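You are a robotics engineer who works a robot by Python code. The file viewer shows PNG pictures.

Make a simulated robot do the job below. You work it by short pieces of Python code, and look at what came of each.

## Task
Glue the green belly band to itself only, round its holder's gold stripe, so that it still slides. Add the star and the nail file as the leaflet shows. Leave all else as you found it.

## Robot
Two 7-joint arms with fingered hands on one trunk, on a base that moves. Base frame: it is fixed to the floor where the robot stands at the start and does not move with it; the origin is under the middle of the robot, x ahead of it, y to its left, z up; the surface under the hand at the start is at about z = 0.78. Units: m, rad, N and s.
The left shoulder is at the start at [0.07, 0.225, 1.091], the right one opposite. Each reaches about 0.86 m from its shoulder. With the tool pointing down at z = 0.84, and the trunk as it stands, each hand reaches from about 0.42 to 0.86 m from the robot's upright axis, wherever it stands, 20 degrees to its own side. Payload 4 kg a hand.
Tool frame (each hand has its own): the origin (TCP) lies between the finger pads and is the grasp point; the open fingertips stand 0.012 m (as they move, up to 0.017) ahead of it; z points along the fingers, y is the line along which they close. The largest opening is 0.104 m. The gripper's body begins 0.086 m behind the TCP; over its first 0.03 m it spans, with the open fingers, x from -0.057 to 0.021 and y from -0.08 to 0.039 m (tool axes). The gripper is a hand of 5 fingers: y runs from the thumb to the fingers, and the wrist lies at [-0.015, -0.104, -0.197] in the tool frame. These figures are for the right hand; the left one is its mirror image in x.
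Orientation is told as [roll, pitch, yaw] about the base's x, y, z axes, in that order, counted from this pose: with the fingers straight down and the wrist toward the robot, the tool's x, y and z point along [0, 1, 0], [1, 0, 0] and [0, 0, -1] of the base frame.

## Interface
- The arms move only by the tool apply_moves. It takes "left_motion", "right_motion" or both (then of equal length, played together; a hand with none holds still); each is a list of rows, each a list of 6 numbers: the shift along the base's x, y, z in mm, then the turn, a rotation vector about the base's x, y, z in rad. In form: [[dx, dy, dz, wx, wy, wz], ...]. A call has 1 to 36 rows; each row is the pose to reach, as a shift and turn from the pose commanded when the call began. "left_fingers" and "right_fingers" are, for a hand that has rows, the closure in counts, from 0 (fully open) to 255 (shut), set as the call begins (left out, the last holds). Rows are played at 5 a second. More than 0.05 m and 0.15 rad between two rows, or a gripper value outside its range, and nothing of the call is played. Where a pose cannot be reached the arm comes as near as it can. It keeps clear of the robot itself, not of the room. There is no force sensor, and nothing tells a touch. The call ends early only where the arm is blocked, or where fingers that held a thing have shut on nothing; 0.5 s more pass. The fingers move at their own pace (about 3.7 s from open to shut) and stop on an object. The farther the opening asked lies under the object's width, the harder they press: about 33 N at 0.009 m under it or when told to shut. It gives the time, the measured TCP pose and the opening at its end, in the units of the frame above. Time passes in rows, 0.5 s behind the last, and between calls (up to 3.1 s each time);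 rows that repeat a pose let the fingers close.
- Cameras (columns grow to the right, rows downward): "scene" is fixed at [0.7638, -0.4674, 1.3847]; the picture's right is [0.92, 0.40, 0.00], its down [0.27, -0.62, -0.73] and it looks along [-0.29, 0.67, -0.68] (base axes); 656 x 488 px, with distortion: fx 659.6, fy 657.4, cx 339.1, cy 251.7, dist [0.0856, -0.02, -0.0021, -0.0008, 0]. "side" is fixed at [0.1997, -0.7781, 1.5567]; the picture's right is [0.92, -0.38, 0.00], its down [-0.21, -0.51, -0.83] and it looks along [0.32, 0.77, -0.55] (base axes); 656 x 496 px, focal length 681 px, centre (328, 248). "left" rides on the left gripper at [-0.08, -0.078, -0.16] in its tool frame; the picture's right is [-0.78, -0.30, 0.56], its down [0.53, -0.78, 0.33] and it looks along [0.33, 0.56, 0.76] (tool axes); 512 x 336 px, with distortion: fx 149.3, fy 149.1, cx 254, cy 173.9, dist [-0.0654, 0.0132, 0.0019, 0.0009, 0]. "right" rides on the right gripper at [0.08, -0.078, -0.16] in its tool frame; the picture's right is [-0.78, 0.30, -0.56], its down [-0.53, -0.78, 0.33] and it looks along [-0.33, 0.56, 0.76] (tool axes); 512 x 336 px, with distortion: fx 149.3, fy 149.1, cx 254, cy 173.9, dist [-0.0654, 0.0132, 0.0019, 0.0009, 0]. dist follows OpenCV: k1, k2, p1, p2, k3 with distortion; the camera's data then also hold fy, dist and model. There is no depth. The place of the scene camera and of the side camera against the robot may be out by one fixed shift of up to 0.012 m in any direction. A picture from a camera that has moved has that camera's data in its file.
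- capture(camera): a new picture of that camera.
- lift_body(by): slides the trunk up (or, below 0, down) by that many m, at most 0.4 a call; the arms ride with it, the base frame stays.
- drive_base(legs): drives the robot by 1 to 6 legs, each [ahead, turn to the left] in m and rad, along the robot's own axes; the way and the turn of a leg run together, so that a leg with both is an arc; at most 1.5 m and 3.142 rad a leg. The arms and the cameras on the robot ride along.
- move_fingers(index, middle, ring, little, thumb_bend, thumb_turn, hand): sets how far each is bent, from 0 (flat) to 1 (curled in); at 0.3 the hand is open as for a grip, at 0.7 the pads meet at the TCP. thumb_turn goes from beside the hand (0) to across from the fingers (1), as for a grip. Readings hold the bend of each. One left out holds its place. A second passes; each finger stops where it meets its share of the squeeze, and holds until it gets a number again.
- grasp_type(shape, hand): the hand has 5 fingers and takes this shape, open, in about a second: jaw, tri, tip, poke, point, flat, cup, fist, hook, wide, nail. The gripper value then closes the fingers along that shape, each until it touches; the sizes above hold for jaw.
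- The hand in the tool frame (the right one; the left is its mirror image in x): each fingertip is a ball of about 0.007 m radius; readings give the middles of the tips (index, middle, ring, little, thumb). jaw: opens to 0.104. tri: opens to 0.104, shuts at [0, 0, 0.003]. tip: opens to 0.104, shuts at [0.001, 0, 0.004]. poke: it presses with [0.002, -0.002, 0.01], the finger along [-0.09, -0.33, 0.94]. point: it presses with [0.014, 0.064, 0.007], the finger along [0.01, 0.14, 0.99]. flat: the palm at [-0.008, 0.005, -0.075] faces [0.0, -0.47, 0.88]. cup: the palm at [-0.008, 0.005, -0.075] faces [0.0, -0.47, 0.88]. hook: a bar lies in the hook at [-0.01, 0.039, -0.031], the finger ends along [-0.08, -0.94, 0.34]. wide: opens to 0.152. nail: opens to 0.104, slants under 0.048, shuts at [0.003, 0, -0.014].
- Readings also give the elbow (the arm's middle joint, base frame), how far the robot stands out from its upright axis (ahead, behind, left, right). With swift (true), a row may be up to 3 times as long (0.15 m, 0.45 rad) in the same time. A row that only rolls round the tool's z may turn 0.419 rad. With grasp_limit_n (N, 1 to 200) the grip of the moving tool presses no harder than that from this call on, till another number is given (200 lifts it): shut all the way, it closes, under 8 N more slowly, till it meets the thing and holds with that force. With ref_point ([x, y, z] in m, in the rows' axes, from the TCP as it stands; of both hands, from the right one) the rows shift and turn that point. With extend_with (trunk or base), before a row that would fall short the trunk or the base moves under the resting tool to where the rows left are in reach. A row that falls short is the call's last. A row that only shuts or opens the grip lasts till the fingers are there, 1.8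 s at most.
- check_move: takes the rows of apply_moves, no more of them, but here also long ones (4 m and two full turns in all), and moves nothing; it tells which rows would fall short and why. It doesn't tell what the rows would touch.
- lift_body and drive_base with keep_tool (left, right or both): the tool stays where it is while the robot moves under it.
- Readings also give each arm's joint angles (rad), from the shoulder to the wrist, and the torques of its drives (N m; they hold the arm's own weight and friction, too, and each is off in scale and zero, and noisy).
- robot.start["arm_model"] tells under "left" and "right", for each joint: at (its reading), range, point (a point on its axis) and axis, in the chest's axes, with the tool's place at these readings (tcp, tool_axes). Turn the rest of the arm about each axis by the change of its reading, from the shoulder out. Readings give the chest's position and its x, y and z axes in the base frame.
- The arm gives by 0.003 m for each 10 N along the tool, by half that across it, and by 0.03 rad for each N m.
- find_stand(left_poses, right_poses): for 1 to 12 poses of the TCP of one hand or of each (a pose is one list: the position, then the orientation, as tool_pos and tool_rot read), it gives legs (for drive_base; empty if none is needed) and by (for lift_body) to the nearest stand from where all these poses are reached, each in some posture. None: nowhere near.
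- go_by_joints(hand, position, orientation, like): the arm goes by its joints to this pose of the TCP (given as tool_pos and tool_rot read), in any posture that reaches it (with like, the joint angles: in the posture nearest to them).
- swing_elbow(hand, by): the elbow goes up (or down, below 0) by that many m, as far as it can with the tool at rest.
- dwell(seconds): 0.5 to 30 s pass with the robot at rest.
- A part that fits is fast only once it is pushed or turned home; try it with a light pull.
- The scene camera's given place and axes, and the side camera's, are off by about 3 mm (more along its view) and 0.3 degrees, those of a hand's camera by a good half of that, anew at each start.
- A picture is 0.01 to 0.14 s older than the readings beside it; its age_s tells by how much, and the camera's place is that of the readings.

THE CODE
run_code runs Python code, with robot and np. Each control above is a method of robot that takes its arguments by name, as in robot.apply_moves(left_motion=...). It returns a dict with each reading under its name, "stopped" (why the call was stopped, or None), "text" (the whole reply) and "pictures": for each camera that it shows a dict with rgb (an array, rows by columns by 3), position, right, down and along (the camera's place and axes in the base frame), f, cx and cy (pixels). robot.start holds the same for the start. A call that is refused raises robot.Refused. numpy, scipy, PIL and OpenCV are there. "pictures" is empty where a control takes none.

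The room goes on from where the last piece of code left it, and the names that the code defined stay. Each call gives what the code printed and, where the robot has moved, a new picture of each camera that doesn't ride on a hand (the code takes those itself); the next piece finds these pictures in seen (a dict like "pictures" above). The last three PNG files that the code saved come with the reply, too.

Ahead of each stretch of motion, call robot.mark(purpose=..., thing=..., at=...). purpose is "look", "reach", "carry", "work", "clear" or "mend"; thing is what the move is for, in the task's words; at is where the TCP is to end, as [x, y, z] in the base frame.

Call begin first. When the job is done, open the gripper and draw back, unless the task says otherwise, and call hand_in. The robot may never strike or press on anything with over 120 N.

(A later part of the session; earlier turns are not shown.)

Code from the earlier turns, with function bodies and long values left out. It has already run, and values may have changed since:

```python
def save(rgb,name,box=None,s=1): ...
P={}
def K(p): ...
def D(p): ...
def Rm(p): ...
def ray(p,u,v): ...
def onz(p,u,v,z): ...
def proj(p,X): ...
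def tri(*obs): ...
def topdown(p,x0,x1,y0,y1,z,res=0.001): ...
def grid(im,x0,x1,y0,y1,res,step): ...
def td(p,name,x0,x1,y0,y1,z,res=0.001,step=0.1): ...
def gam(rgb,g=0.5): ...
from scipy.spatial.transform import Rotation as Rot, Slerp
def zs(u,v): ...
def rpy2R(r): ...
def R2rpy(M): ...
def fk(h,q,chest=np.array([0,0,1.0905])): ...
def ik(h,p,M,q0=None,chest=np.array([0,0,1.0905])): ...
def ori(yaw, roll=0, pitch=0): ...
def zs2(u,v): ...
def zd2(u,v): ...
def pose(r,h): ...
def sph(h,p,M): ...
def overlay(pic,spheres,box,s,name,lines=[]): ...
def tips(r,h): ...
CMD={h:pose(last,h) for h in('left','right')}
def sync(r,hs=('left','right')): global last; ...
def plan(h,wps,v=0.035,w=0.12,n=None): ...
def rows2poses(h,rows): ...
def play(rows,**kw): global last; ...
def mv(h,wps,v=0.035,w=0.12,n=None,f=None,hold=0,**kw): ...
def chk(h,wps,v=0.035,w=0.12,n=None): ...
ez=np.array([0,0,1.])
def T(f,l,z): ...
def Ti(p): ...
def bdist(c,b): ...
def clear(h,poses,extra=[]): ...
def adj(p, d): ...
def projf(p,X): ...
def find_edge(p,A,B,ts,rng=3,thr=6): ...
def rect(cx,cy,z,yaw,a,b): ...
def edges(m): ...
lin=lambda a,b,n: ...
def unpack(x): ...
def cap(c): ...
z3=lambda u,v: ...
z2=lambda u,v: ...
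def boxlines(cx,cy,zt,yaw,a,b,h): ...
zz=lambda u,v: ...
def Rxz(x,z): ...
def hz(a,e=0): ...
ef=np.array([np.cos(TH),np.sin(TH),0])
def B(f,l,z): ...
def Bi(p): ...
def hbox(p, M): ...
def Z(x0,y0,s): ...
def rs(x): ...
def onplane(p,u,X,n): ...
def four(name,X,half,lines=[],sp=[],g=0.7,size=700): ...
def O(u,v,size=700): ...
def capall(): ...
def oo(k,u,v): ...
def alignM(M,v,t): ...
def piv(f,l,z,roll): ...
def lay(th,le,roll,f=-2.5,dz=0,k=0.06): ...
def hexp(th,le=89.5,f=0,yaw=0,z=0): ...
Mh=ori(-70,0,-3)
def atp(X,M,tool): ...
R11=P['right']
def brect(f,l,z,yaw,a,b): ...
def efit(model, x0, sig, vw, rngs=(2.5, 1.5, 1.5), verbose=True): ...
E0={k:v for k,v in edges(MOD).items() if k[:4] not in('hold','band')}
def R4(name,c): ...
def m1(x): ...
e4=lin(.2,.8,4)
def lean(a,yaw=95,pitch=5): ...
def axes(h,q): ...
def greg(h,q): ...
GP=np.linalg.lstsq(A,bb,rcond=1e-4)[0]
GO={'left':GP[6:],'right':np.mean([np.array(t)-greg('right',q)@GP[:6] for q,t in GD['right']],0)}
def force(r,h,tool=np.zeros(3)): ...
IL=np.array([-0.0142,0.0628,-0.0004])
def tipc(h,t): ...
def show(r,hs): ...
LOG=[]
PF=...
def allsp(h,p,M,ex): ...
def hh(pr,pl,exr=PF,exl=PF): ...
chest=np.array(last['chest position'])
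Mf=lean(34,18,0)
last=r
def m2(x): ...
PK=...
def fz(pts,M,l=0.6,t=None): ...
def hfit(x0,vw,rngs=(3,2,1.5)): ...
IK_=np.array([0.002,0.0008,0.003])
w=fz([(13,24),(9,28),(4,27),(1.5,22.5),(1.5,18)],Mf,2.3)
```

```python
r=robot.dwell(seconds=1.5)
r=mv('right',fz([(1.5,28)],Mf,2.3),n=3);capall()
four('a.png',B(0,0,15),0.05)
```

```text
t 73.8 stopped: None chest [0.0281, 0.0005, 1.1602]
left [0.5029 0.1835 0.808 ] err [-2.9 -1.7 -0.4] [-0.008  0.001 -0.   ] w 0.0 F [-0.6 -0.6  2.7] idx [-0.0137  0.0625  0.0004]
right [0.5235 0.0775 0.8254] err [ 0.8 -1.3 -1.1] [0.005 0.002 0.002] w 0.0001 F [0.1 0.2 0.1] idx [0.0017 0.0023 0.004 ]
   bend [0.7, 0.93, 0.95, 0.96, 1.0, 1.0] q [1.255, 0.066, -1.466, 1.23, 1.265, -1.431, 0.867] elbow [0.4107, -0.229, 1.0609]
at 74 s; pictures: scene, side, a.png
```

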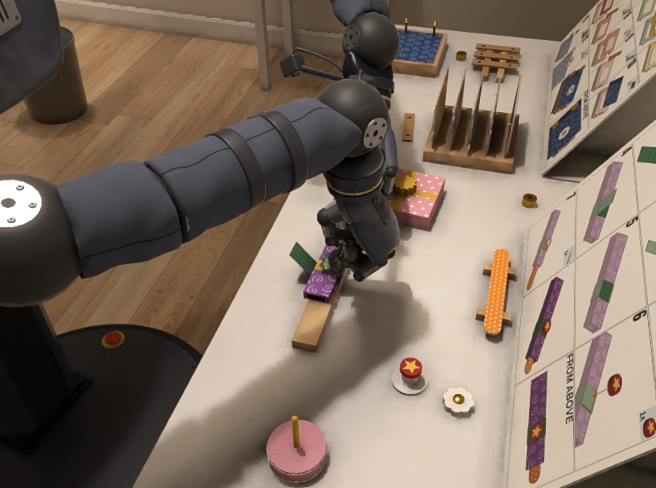

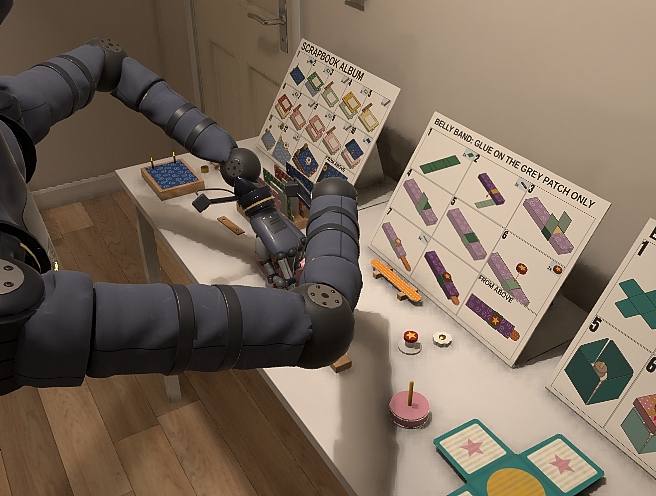

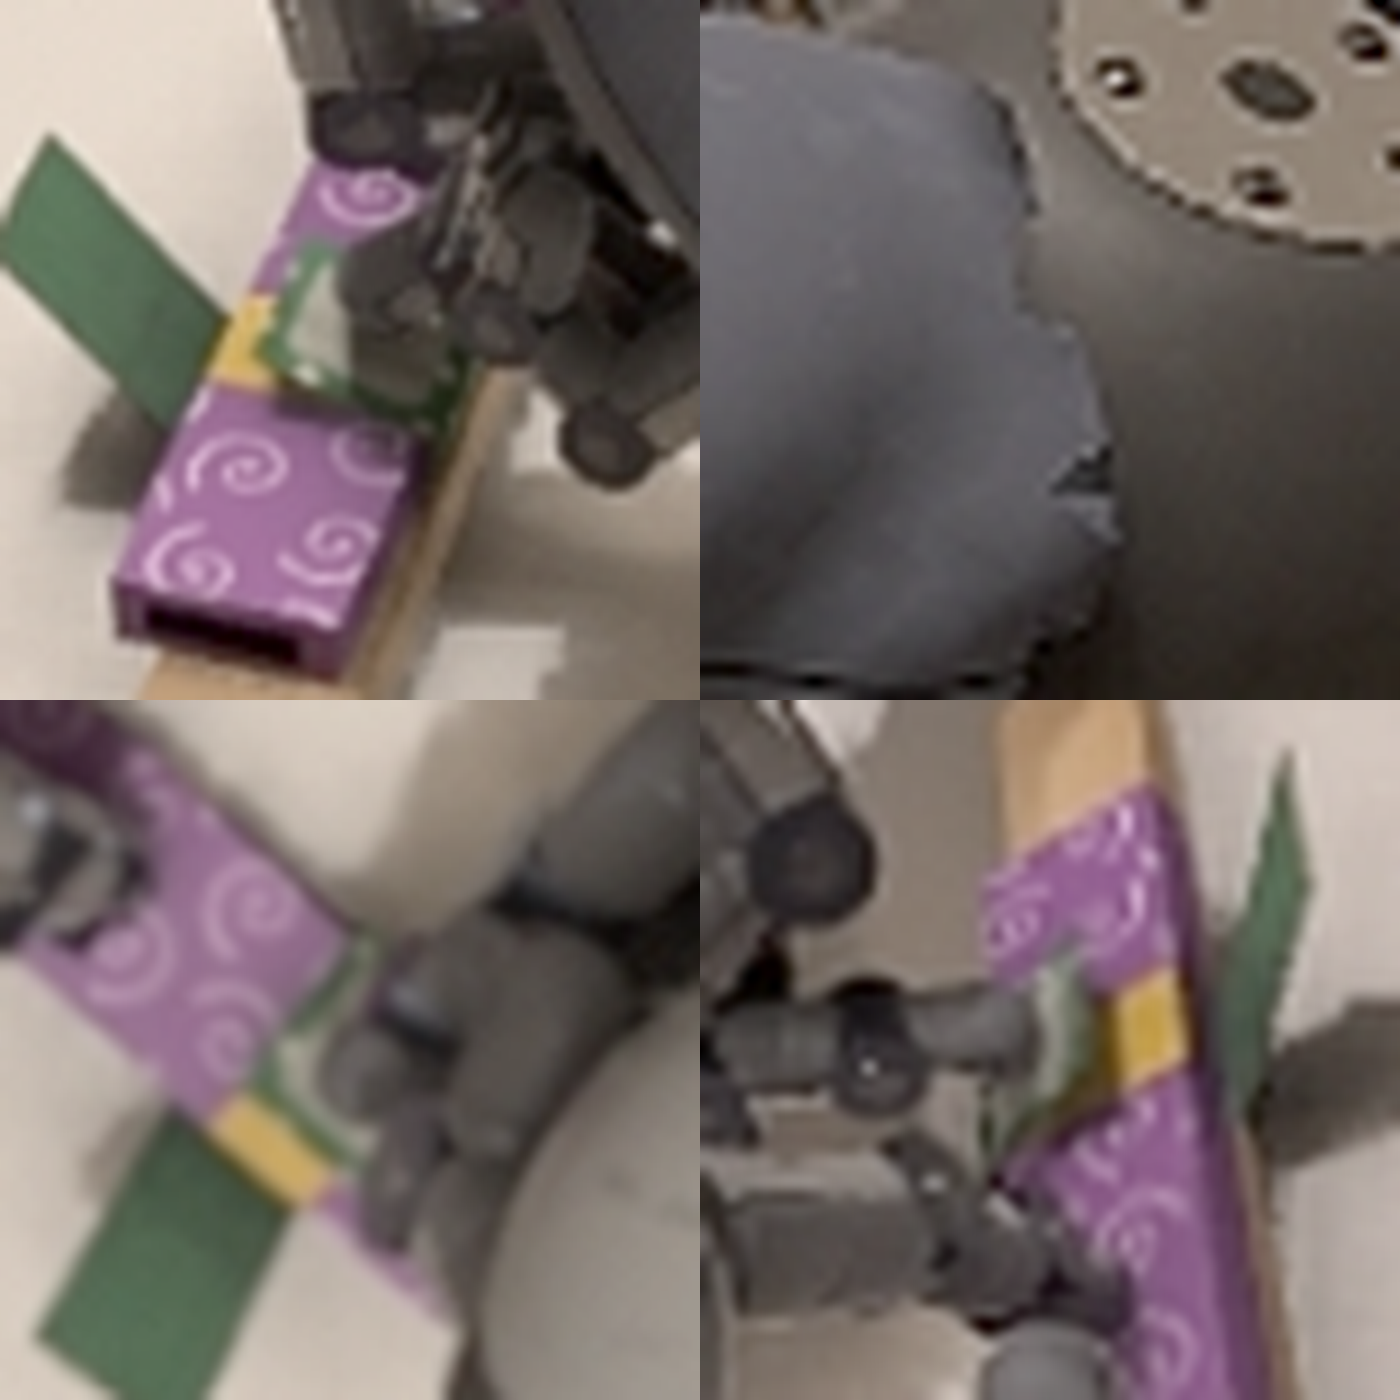

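```python
r=mv('right',fz([(0.5,27.5,-3.5),(-1,22.5,-4.5),(-1.2,18,-4.5)],Mf),n=5)
TI=np.array([-0.0078,0.058,0.002]);TM=np.array([0.0089,0.0595,0.0039])
TF=[([0.0078,0.058,0.002],.007),([0.008,0.056,-0.014],.009),([0.009,0.047,-0.035],.01),([0.012,0.022,-0.066],.012),([-0.009,0.0595,0.004],.007),([-0.009,0.063,-0.011],.009),([-0.01,0.059,-0.035],.011)]+PF[5:10]+[([0.008,-0.002,-0.04],.008),([0.008,-0.022,-0.035],.011)]
for yaw,a_ in((-85,25),(-92,28),(-97,30)):
    M=lean(a_,yaw,-8);ps=atp(B(5,13.3,18),M,TI);q,e,pt=ik('left',*ps,last['left_joint angles'],chest)
    print(yaw,a_,Bi(ps[0]+M@TM),hh(CMD['right'],ps,PK,TF),e.round(4),q.round(2),pt[5],clear('left',[ps]))
capall();four('a.png',B(0,0,15),0.05)
```

```text
t 75.4 stopped: None chest [0.0262, -0.001, 1.1607]
left [0.5032 0.1831 0.808 ] err [-2.7 -2.2 -0.4] [-0.009 -0.     0.001] w 0.096 F [-0.9 -0.5  4. ] idx [-0.0134  0.0615  0.0004]
right [0.5206 0.0702 0.8163] err [-0.5 -1.3 -0.2] [0.006 0.002 0.   ] w 0.0001 F [0.6 0.2 4.3] idx [ 0.003  -0.0021  0.0017]
   bend [0.72, 0.93, 0.95, 0.96, 1.0, 1.0] q [1.255, 0.087, -1.494, 1.248, 1.278, -1.403, 0.871] elbow [0.4118, -0.2359, 1.0582]
-85 25 [19.3 10.5  9.5] (-0.003, 11, 14) 0.0 [ 1.3   0.71 -1.78  1.23  2.5  -1.12 -1.2 ] [0.5989 0.2924 0.9576] {'lf': (np.float64(0.1417), 0, 0), 'sb': (np.float64(0.1751), 0, 0), 'rack': (np.float64(0.0757), 0, 0), 'lid': (np.float64(0.0238), 0, 8)}
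-92 28 [18.4  8.5  9. ] (-0.005, 11, 15) 0.0 [ 1.26  0.61 -1.74  1.03  2.55 -1.31 -1.32] [0.6267 0.2909 0.9413] {'lf': (np.float64(0.1095), 0, 0), 'sb': (np.float64(0.1498), 0, 0), 'rack': (np.float64(0.0709), 0, 0), 'lid': (np.float64(0.017), 0, 8)}
-97 30 [17.7  7.1  8.7] (-0.006, 11, 15) 0.0 [ 1.23  0.52 -1.71  0.86  2.56 -1.46 -1.4 ] [0.6452 0.2879 0.9288] {'lf': (np.float64(0.0872), 0, 0), 'sb': (np.float64(0.1347), 0, 0), 'rack': (np.float64(0.0698), 0, 0), 'lid': (np.float64(0.0126), 0, 8)}
at 75 s; pictures: scene, side, a.png
```

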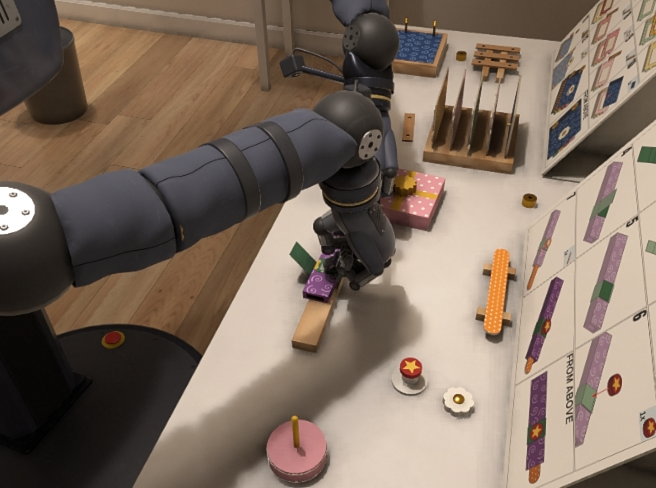

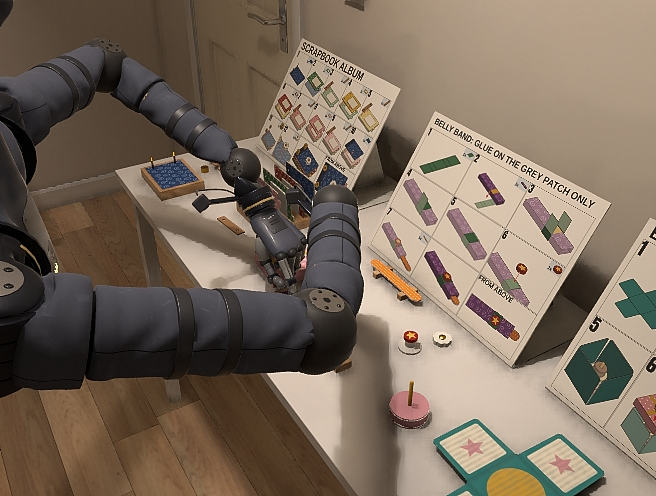

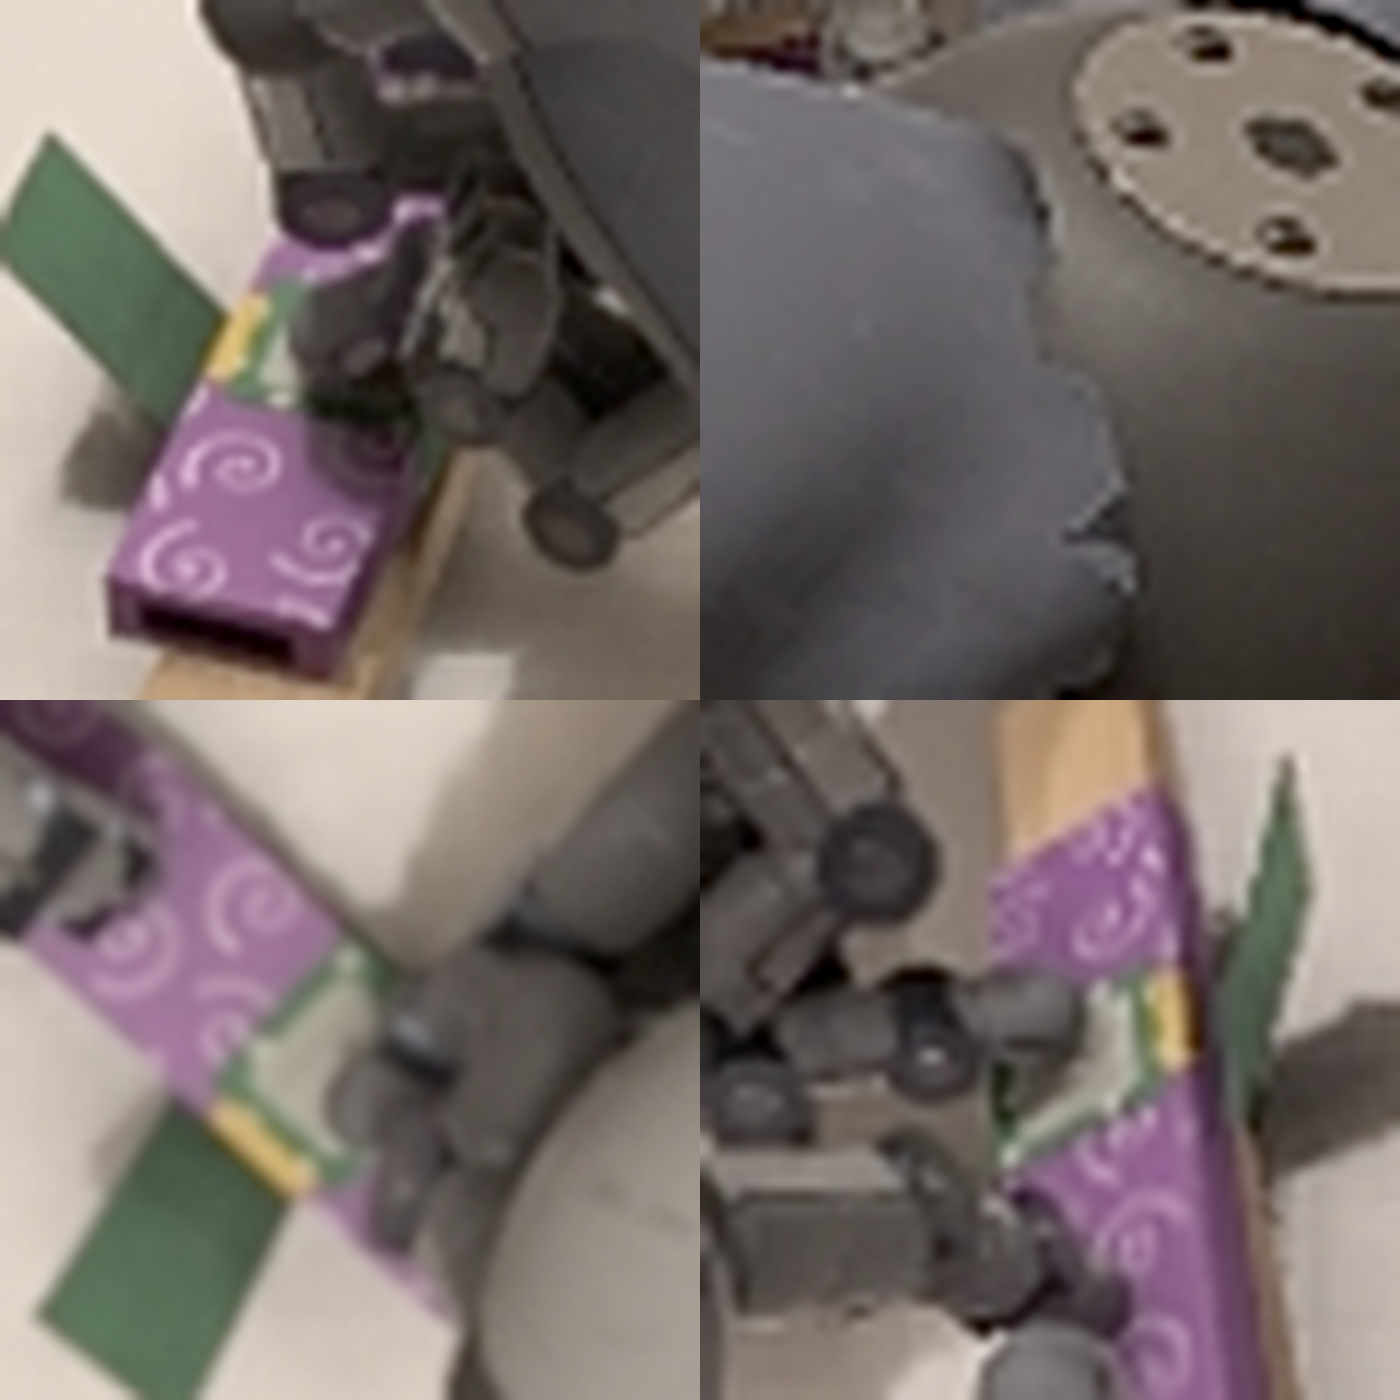

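```python
Mf2=Rot.from_rotvec(ef*np.radians(22)).as_matrix()@Mf;Ml=lean(25,-85,-10)
pr=atp(B(-1.2,-6.7,18.2),Mf2,IK_);pl=atp(B(5,13.3,18),Ml,TI);ph=atp(B(7,30,40),Ml,TI)
print(Ti(Mf2[:,2]),hh(pr,pl,PK,TF),hh(pr,ph,PK,TF))
rl=plan('left',[atp(B(0,45,30),Mh,IL),ph],n=8);rr=plan('right',[pr],n=8)
c=robot.check_move(left_motion=np.r_[rl,plan('left',[pl],n=1)].tolist(),right_motion=np.r_[rr,rr[-1:]].tolist());print(c['text'])
print('thumb when open',Bi(ph[0]+Ml@np.array([0,-0.06,0.002])),clear('left',[ph],[([0,-0.06,0.002],0.009)]))
```

```text
[-0.5592  0.3106 -0.7687] (0.004, 11, 14) (0.017, 11, 14)
every row is in reach
left fingertips at the last pose, as now bent (base frame): [[0.517, 0.087, 0.817], [0.551, 0.169, 0.846], [0.566, 0.174, 0.843], [0.578, 0.176, 0.842], [0.52, 0.124, 0.836]]
right fingertips at the last pose, as now bent (base frame): [[0.518, 0.069, 0.815], [0.549, 0.046, 0.848], [0.556, 0.03, 0.848], [0.562, 0.018, 0.848], [0.542, 0.061, 0.85]]
thumb when open [ 11.9 145.5  15.1] {'lf': (np.float64(0.1547), 0, 4), 'sb': (np.float64(0.1742), 0, 0), 'rack': (np.float64(0.0715), 0, 0), 'lid': (np.float64(-0.0178), 0, 9)}
at 75 s; pictures: scene, side
```

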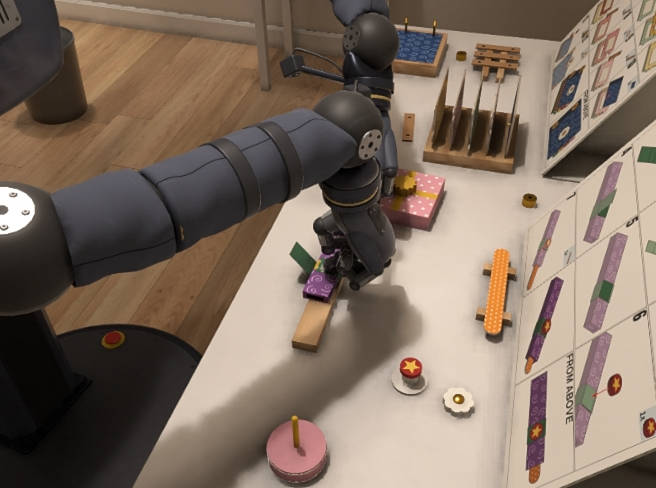

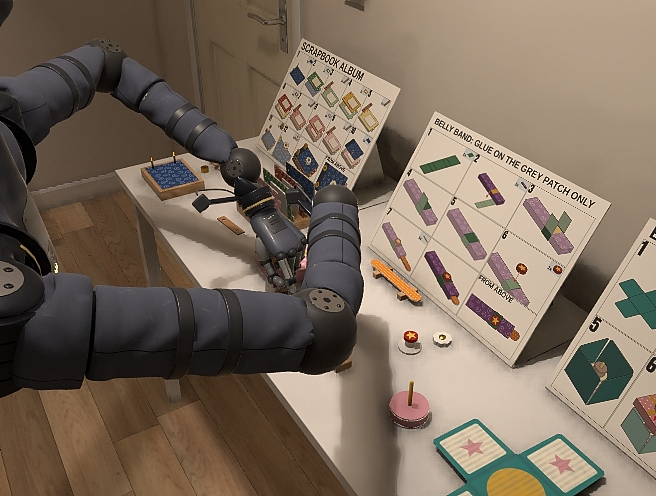

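```python
robot.mark(purpose='reach',thing='green belly band',at=pl[0].tolist())
ph=atp(B(7,32,42),lean(21,-85,-10),TI);rl=plan('left',[atp(B(0,45,30),Mh,IL),ph],n=8)
r=play({'left':rl,'right':rr})
r=robot.move_fingers(index=0.3,middle=0.3,hand='left');last=r;show(r,['left']);print(r['left_fingertips']);capall()
four('a.png',B(0,10,20),0.06,[],[(CMD['left'][0]+CMD['left'][1]@np.array(t),.006) for t in r['left_fingertips'][:2]])
```

```text
t 77.5 stopped: None chest [0.0261, -0.0011, 1.1607]
left [0.5202 0.166  0.8258] err [-1.2 -2.  -0.4] [-0.005  0.002 -0.005] w 0.096 F [0.  0.8 0.7] idx [-0.0134  0.0615  0.0004]
   bend [0.29, 1.0, 1.0, 1.0, 0.98, 0.87] q [1.344, 0.806, -1.78, 1.335, 2.506, -1.077, -1.234] elbow [0.3329, 0.4474, 1.1022]
right [0.5217 0.0668 0.8168] err [ 0.1 -1.8  1. ] [ 0.002 -0.003 -0.003] w 0.0001 F [-1.1 -1.5  5.9] idx [0.0024 0.0006 0.0022]
   bend [0.71, 0.93, 0.95, 0.96, 1.0, 1.0] q [1.103, 0.272, -1.328, 1.347, 1.398, -1.173, 0.689] elbow [0.387, -0.2968, 1.017]
t 78.8 stopped: None chest [0.0261, -0.0013, 1.1606]
left [0.5202 0.1661 0.8258] err [-1.2 -1.9 -0.4] [-0.003  0.    -0.003] w 0.0263 F [-0.1 -0.3 -0.3] idx [-0.0062  0.0548  0.0034]
   bend [0.33, 0.93, 1.0, 1.0, 0.98, 0.87] q [1.346, 0.806, -1.782, 1.339, 2.505, -1.073, -1.232] elbow [0.3329, 0.4474, 1.1022]
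right [0.5218 0.0669 0.8167] err [ 0.2 -1.7  0.9] [ 0.001 -0.002 -0.004] w 0.0001 F [-1.3 -1.4  6.4] idx [0.0024 0.0006 0.0022]
[[-0.0062, 0.0548, 0.0034], [0.0104, -0.0059, -0.0466], [0.0256, -0.0095, -0.0631], [0.0369, -0.0105, -0.0671], [-0.0179, 0.0295, -0.0261]]
at 79 s; pictures: scene, side, a.png
```

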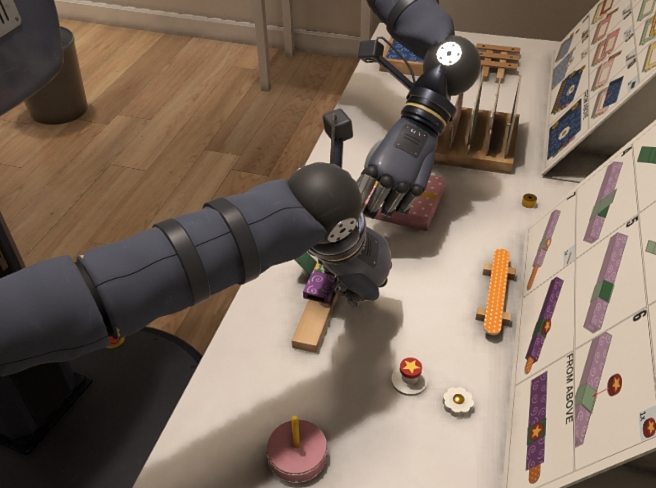

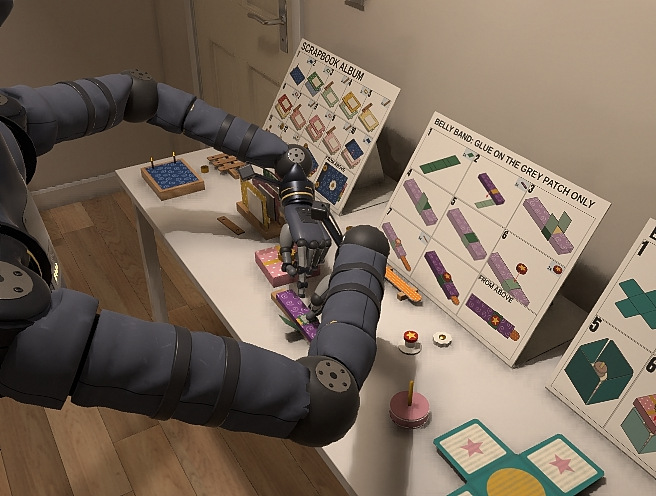

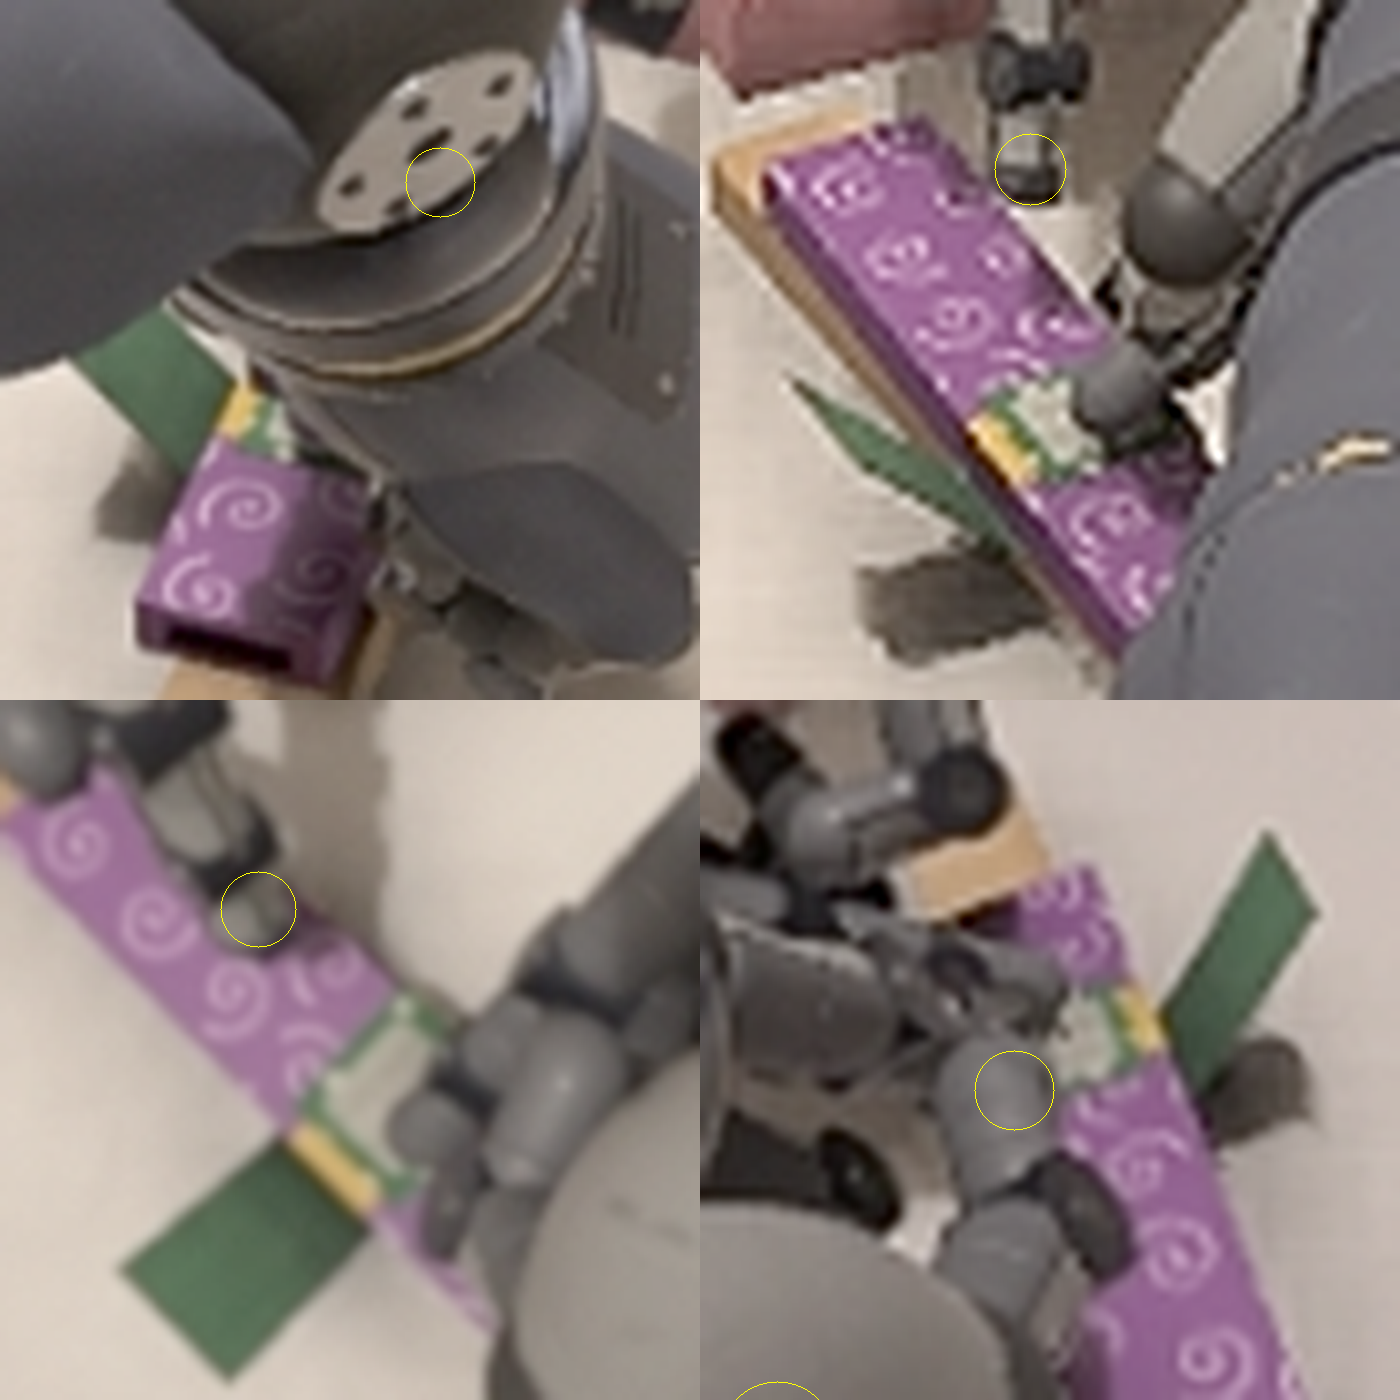

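```python
TI=np.array([-0.006,0.056,0.003])
r=mv('left',[atp(B(7,28,38),Ml,TI)],n=3);print(r['left_fingertips'])
```

```text
t 79.9 stopped: None chest [0.0269, -0.0009, 1.1616]
left [0.5197 0.1618 0.824 ] err [-0.3 -0.4  0.3] [-0.004  0.001 -0.001] w 0.0274 F [-0.   0.1  0.4] idx [-0.0056  0.0576  0.0039]
   bend [0.3, 0.87, 1.0, 1.0, 0.98, 0.87] q [1.292, 0.766, -1.716, 1.267, 2.494, -1.147, -1.19] elbow [0.3369, 0.4391, 1.0908]
right [0.5219 0.0668 0.817 ] err [ 0.3 -1.8  1.2] [ 0.002 -0.002 -0.003] w 0.0001 F [-1.5 -2.   7.8] idx [0.0024 0.0006 0.0022]
[[-0.0056, 0.0576, 0.0039], [0.0104, -0.003, -0.0362], [0.0256, -0.0095, -0.0631], [0.0369, -0.0105, -0.0671], [-0.0179, 0.0295, -0.0261]]
at 80 s; pictures: scene, side
```

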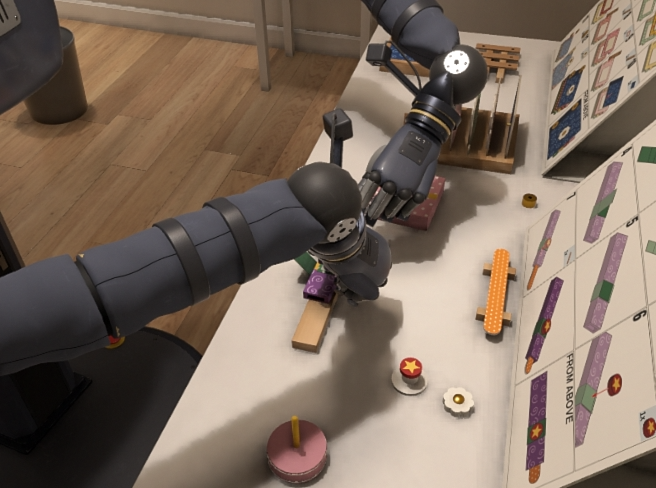

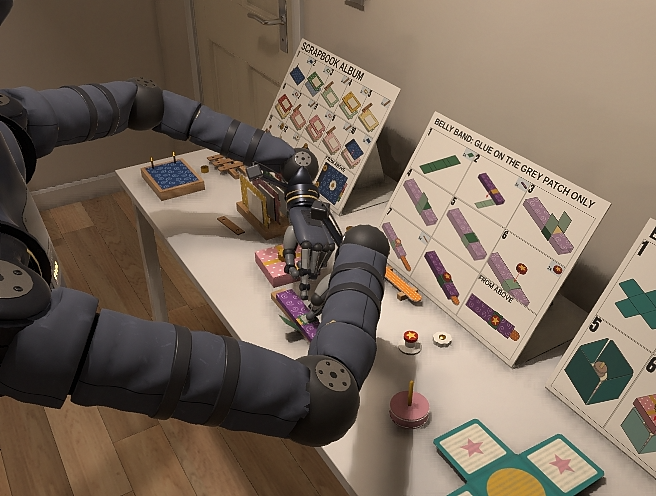

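```python
rl=plan('left',[atp(B(7,25,35),Ml,TI)],n=15);rr=plan('right',[CMD['right'][0]+ez*0.0012],n=15)
r=play({'left':rl,'right':rr},grasp_limit_n=200);print(r['left_fingertips'])
```

```text
t 83.1 stopped: None chest [0.0268, -0.001, 1.1615]
left [0.5179 0.1573 0.8192] err [-2.8 -1.6 -1.5] [-0.004  0.001 -0.001] w 0.0275 F [-0.4 -0.4 -0.4] idx [-0.0064  0.0583  0.0029]
   bend [0.3, 0.3, 1.0, 1.0, 0.91, 0.94] q [1.283, 0.761, -1.714, 1.269, 2.489, -1.136, -1.19] elbow [0.3376, 0.4368, 1.0851]
right [0.5222 0.066  0.8184] err [ 0.5 -2.6  1.4] [ 0.002 -0.002 -0.003] w 0.0001 F [-1.4 -1.8  6.9] idx [0.001  0.0011 0.0029]
   bend [0.7, 0.93, 0.95, 0.96, 1.0, 1.0] q [1.101, 0.274, -1.326, 1.351, 1.396, -1.173, 0.691] elbow [0.3862, -0.2959, 1.0178]
[[-0.0064, 0.0583, 0.0029], [0.0108, 0.0591, 0.0037], [0.0256, -0.0095, -0.0631], [0.0369, -0.0105, -0.0671], [-0.0179, 0.0295, -0.0261]]
at 83 s; pictures: scene, side
```

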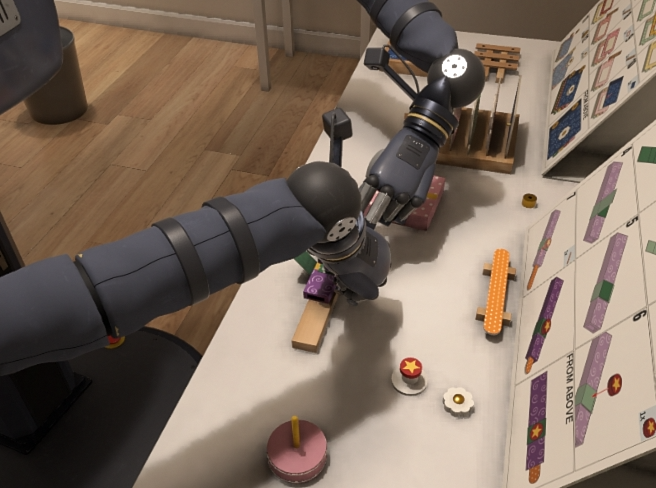

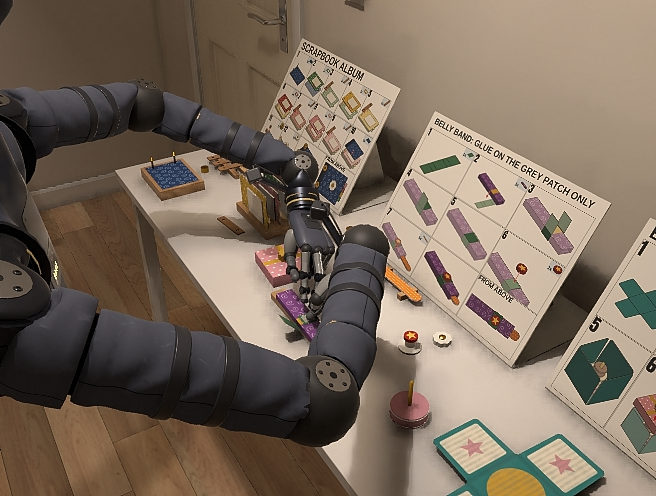

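```python
capall();TI=np.array([-0.006,0.058,0.0033]);TM=np.array([0.011,0.0591,0.0038])
four('a.png',B(10,0,15),0.07,[],[(CMD['left'][0]+CMD['left'][1]@np.array(t),.006) for t in (TI,TM)]+[(CMD['right'][0]+CMD['right'][1]@IK_,.006)],g=0.6)
for lg in LOG[-6:]:
    q=lg['right_joint angles'];print(np.round(np.array(lg['right_joint torques'])-greg('right',q)@GP[:6]-GO['right'],2),Bi(tips(lg,'right')[0]))
```

```text
[-0.06 -0.29 -0.08 -0.22 -0.01 -0.05 -0.04] [ 3.   0.9 25.2]
[-2.16  0.05 -1.31 -0.39 -0.11 -0.16 -0.09] [-3.5 -5.3 20.5]
[-2.38  0.66 -1.74 -0.84 -0.52  0.01 -0.06] [-0.9 -8.4 20.1]
[-2.36  0.5  -1.94 -0.85 -0.67 -0.01 -0.06] [-0.7 -8.4 20. ]
[-3.06 -0.11 -2.11 -1.33 -0.72 -0.   -0.1 ] [-0.7 -8.5 20.3]
[-2.8   0.48 -1.94 -1.04 -0.63  0.02 -0.06] [ -0.3 -10.1  20.3]
at 83 s; pictures: a.png
```

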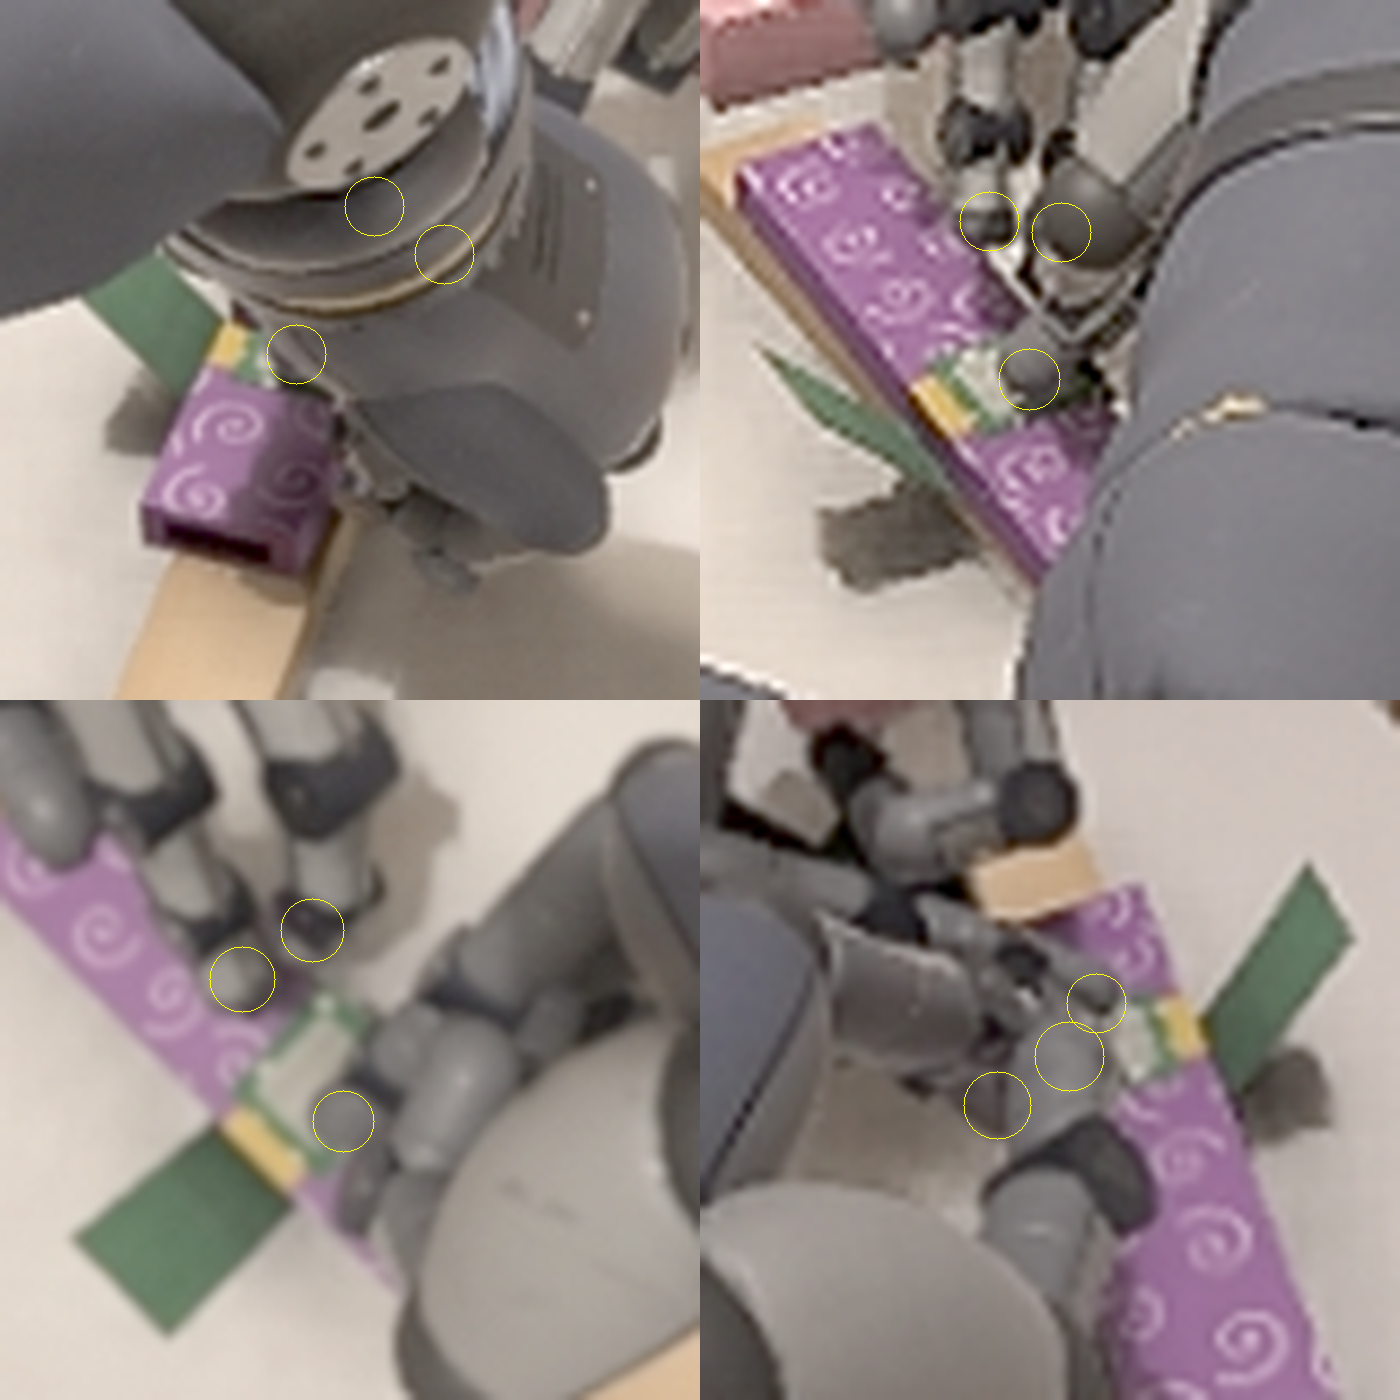

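```python
HX=hfit([-2.8,21,-2.3],[(P['scene'],dict(hold0=lin(.1,.5,3),hold3=np.r_[lin(.78,.96,5)]),False),(P['side'],dict(hold2=lin(.4,.9,3),hold1=lin(.55,.95,6)),False)])
zf=B(0,0,14)[2]
print('flap corners',Bi(onz(*O(328,982),zf)),Bi(onz(*O(237,1082),zf)),Bi(onz(*O(925,367),zf)),Bi(onz(*O(985,430),zf)),Bi(onz(*O(240,375),zf)))
X,e=tri(O(985,222),O(240,978));print(Bi(X),e,tipc('left',TI),tipc('left',TM))
```

```text
big [] 
cam [[ 0.  0.  0. -0.  0. -0.]
 [-0.  0. -0. -0. -0.  0.]]
holder f,l,yaw [-2.46 20.85 -2.12] f at band -3.21
flap corners [16.9 14.  14. ] [-10.   14.5  14. ] [-13.7  12.7  14. ] [-13.  -10.1  14. ] [-11.7 -10.2  14. ]
[ 6.6 23.6 34.5] [0.0001764267896630566, 0.0001764267896633801] [ 6.9 23.  35.1] [22.1 20.8 27.7]
at 83 s; pictures: none, as the robot has not moved
```

```python
robot.mark(purpose='work',thing='green belly band',at=atp(B(5.6,11,18.3),Ml,TI)[0].tolist())
r=mv('left',[atp(B(8,13,29),Ml,TI),atp(B(7,11,23),Ml,TI),atp(B(5.7,11,21),Ml,TI),atp(B(5.6,11,18.3),Ml,TI)],n=7);print(r['left_fingertips'][:2])
capall();four('a.png',B(5,0,15),0.05,[],[(CMD['left'][0]+CMD['left'][1]@np.array(t),.006) for t in (TI,TM)],g=0.6)
```

```text
t 85.0 stopped: None chest [0.0261, -0.0, 1.16]
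left [0.5214 0.1458 0.8063] err [ 0.3 -1.5  2.4] [-0.024 -0.007  0.005] w 0.0275 F [1.3 2.  8.7] idx [-0.0064  0.0583  0.0029]
   bend [0.3, 0.3, 1.0, 1.0, 0.91, 0.94] q [1.244, 0.726, -1.693, 1.232, 2.492, -1.121, -1.213] elbow [0.3391, 0.4275, 1.0729]
right [0.5224 0.0659 0.8188] err [ 0.7 -2.8  1.8] [ 0.001 -0.004 -0.005] w 0.0001 F [-0.2 -1.7  7. ] idx [0.0021 0.0019 0.0024]
[[-0.0064, 0.0583, 0.0029], [0.011, 0.0606, 0.0031]]
at 85 s; pictures: scene, side, a.png
```

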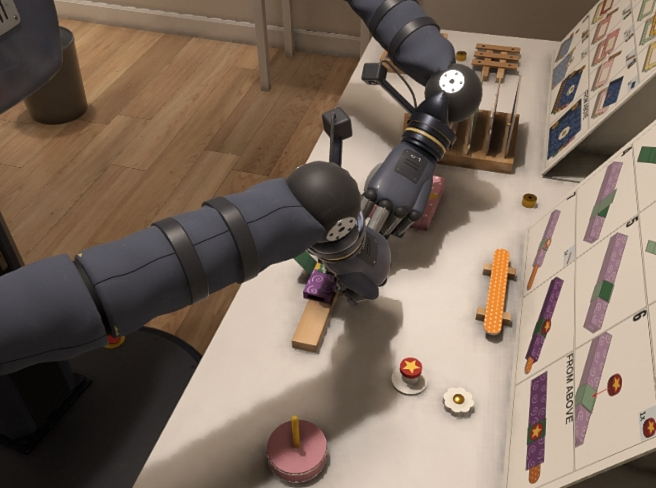

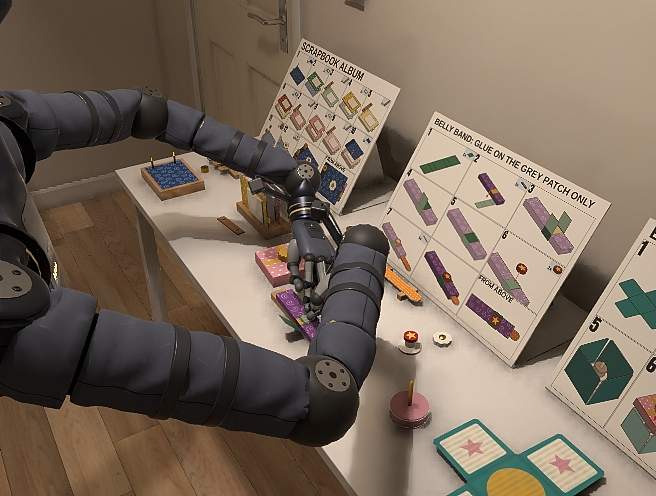

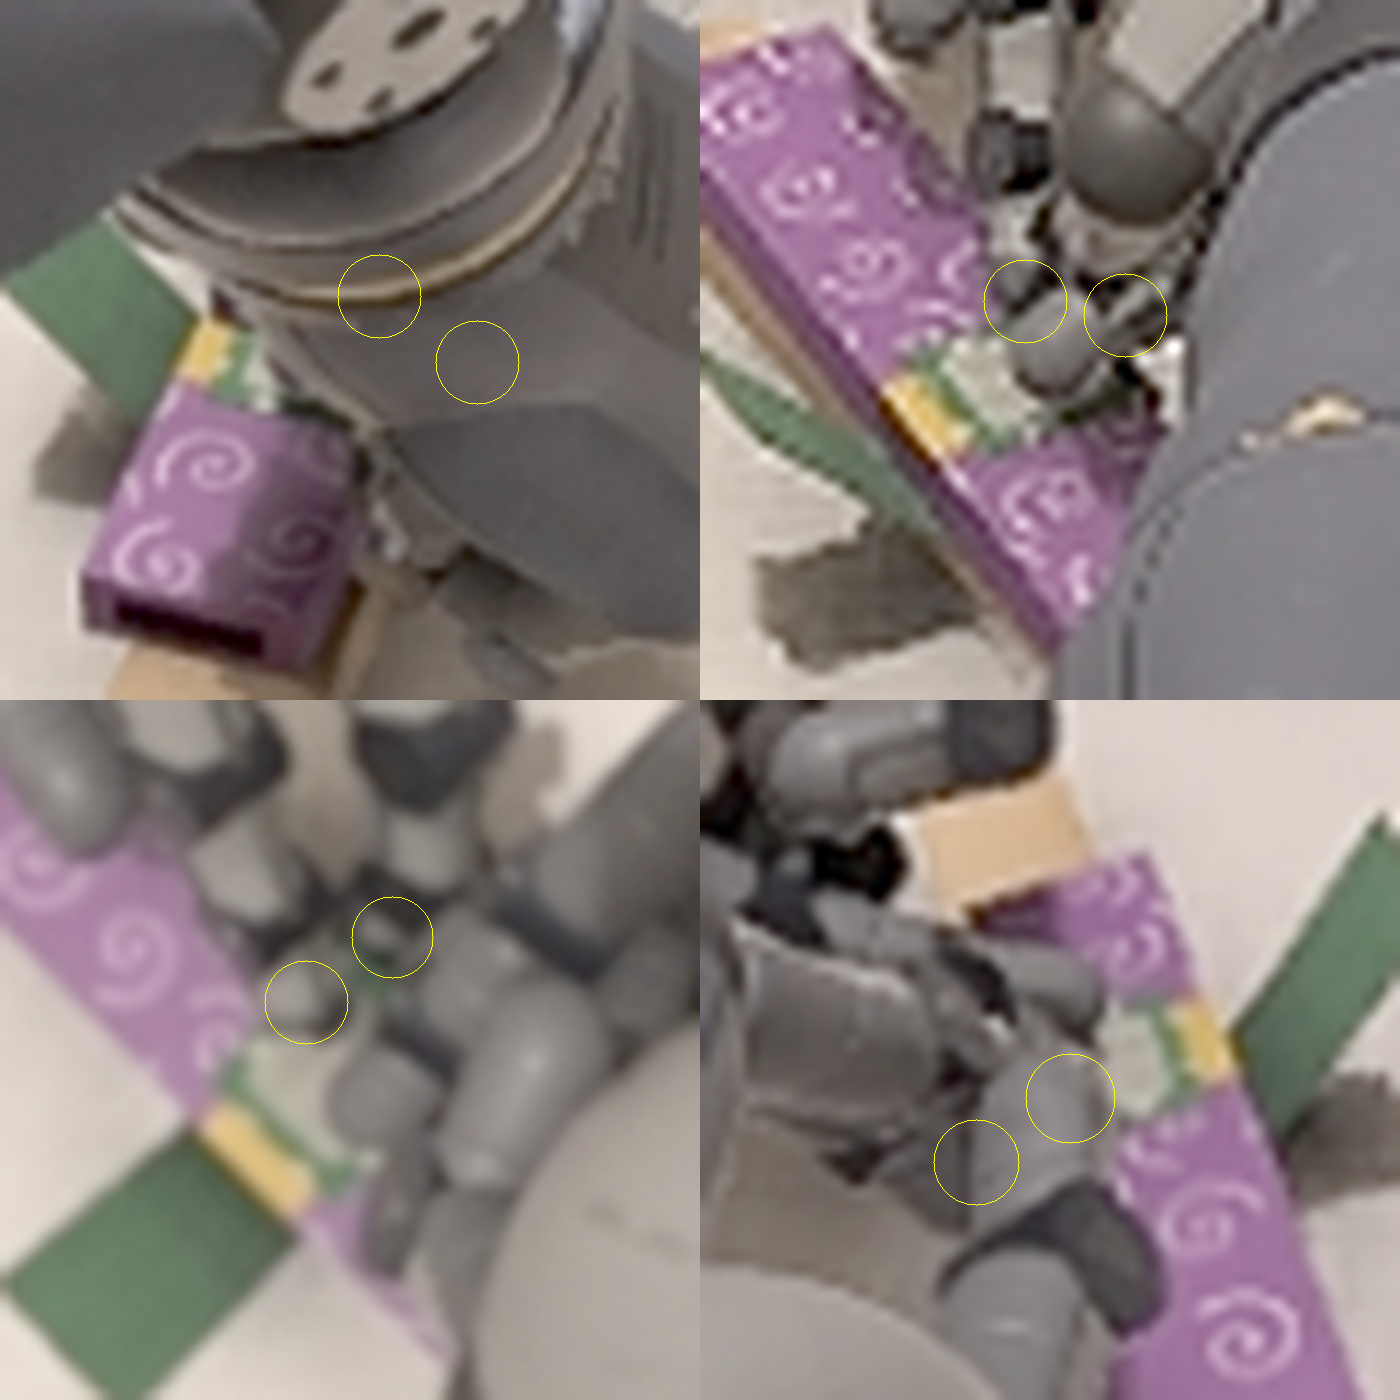

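```python
save(gam(R11['rgb'],0.9),'a.png',(225,276,305,336),14)
```

```text
at 85 s; pictures: a.png
```

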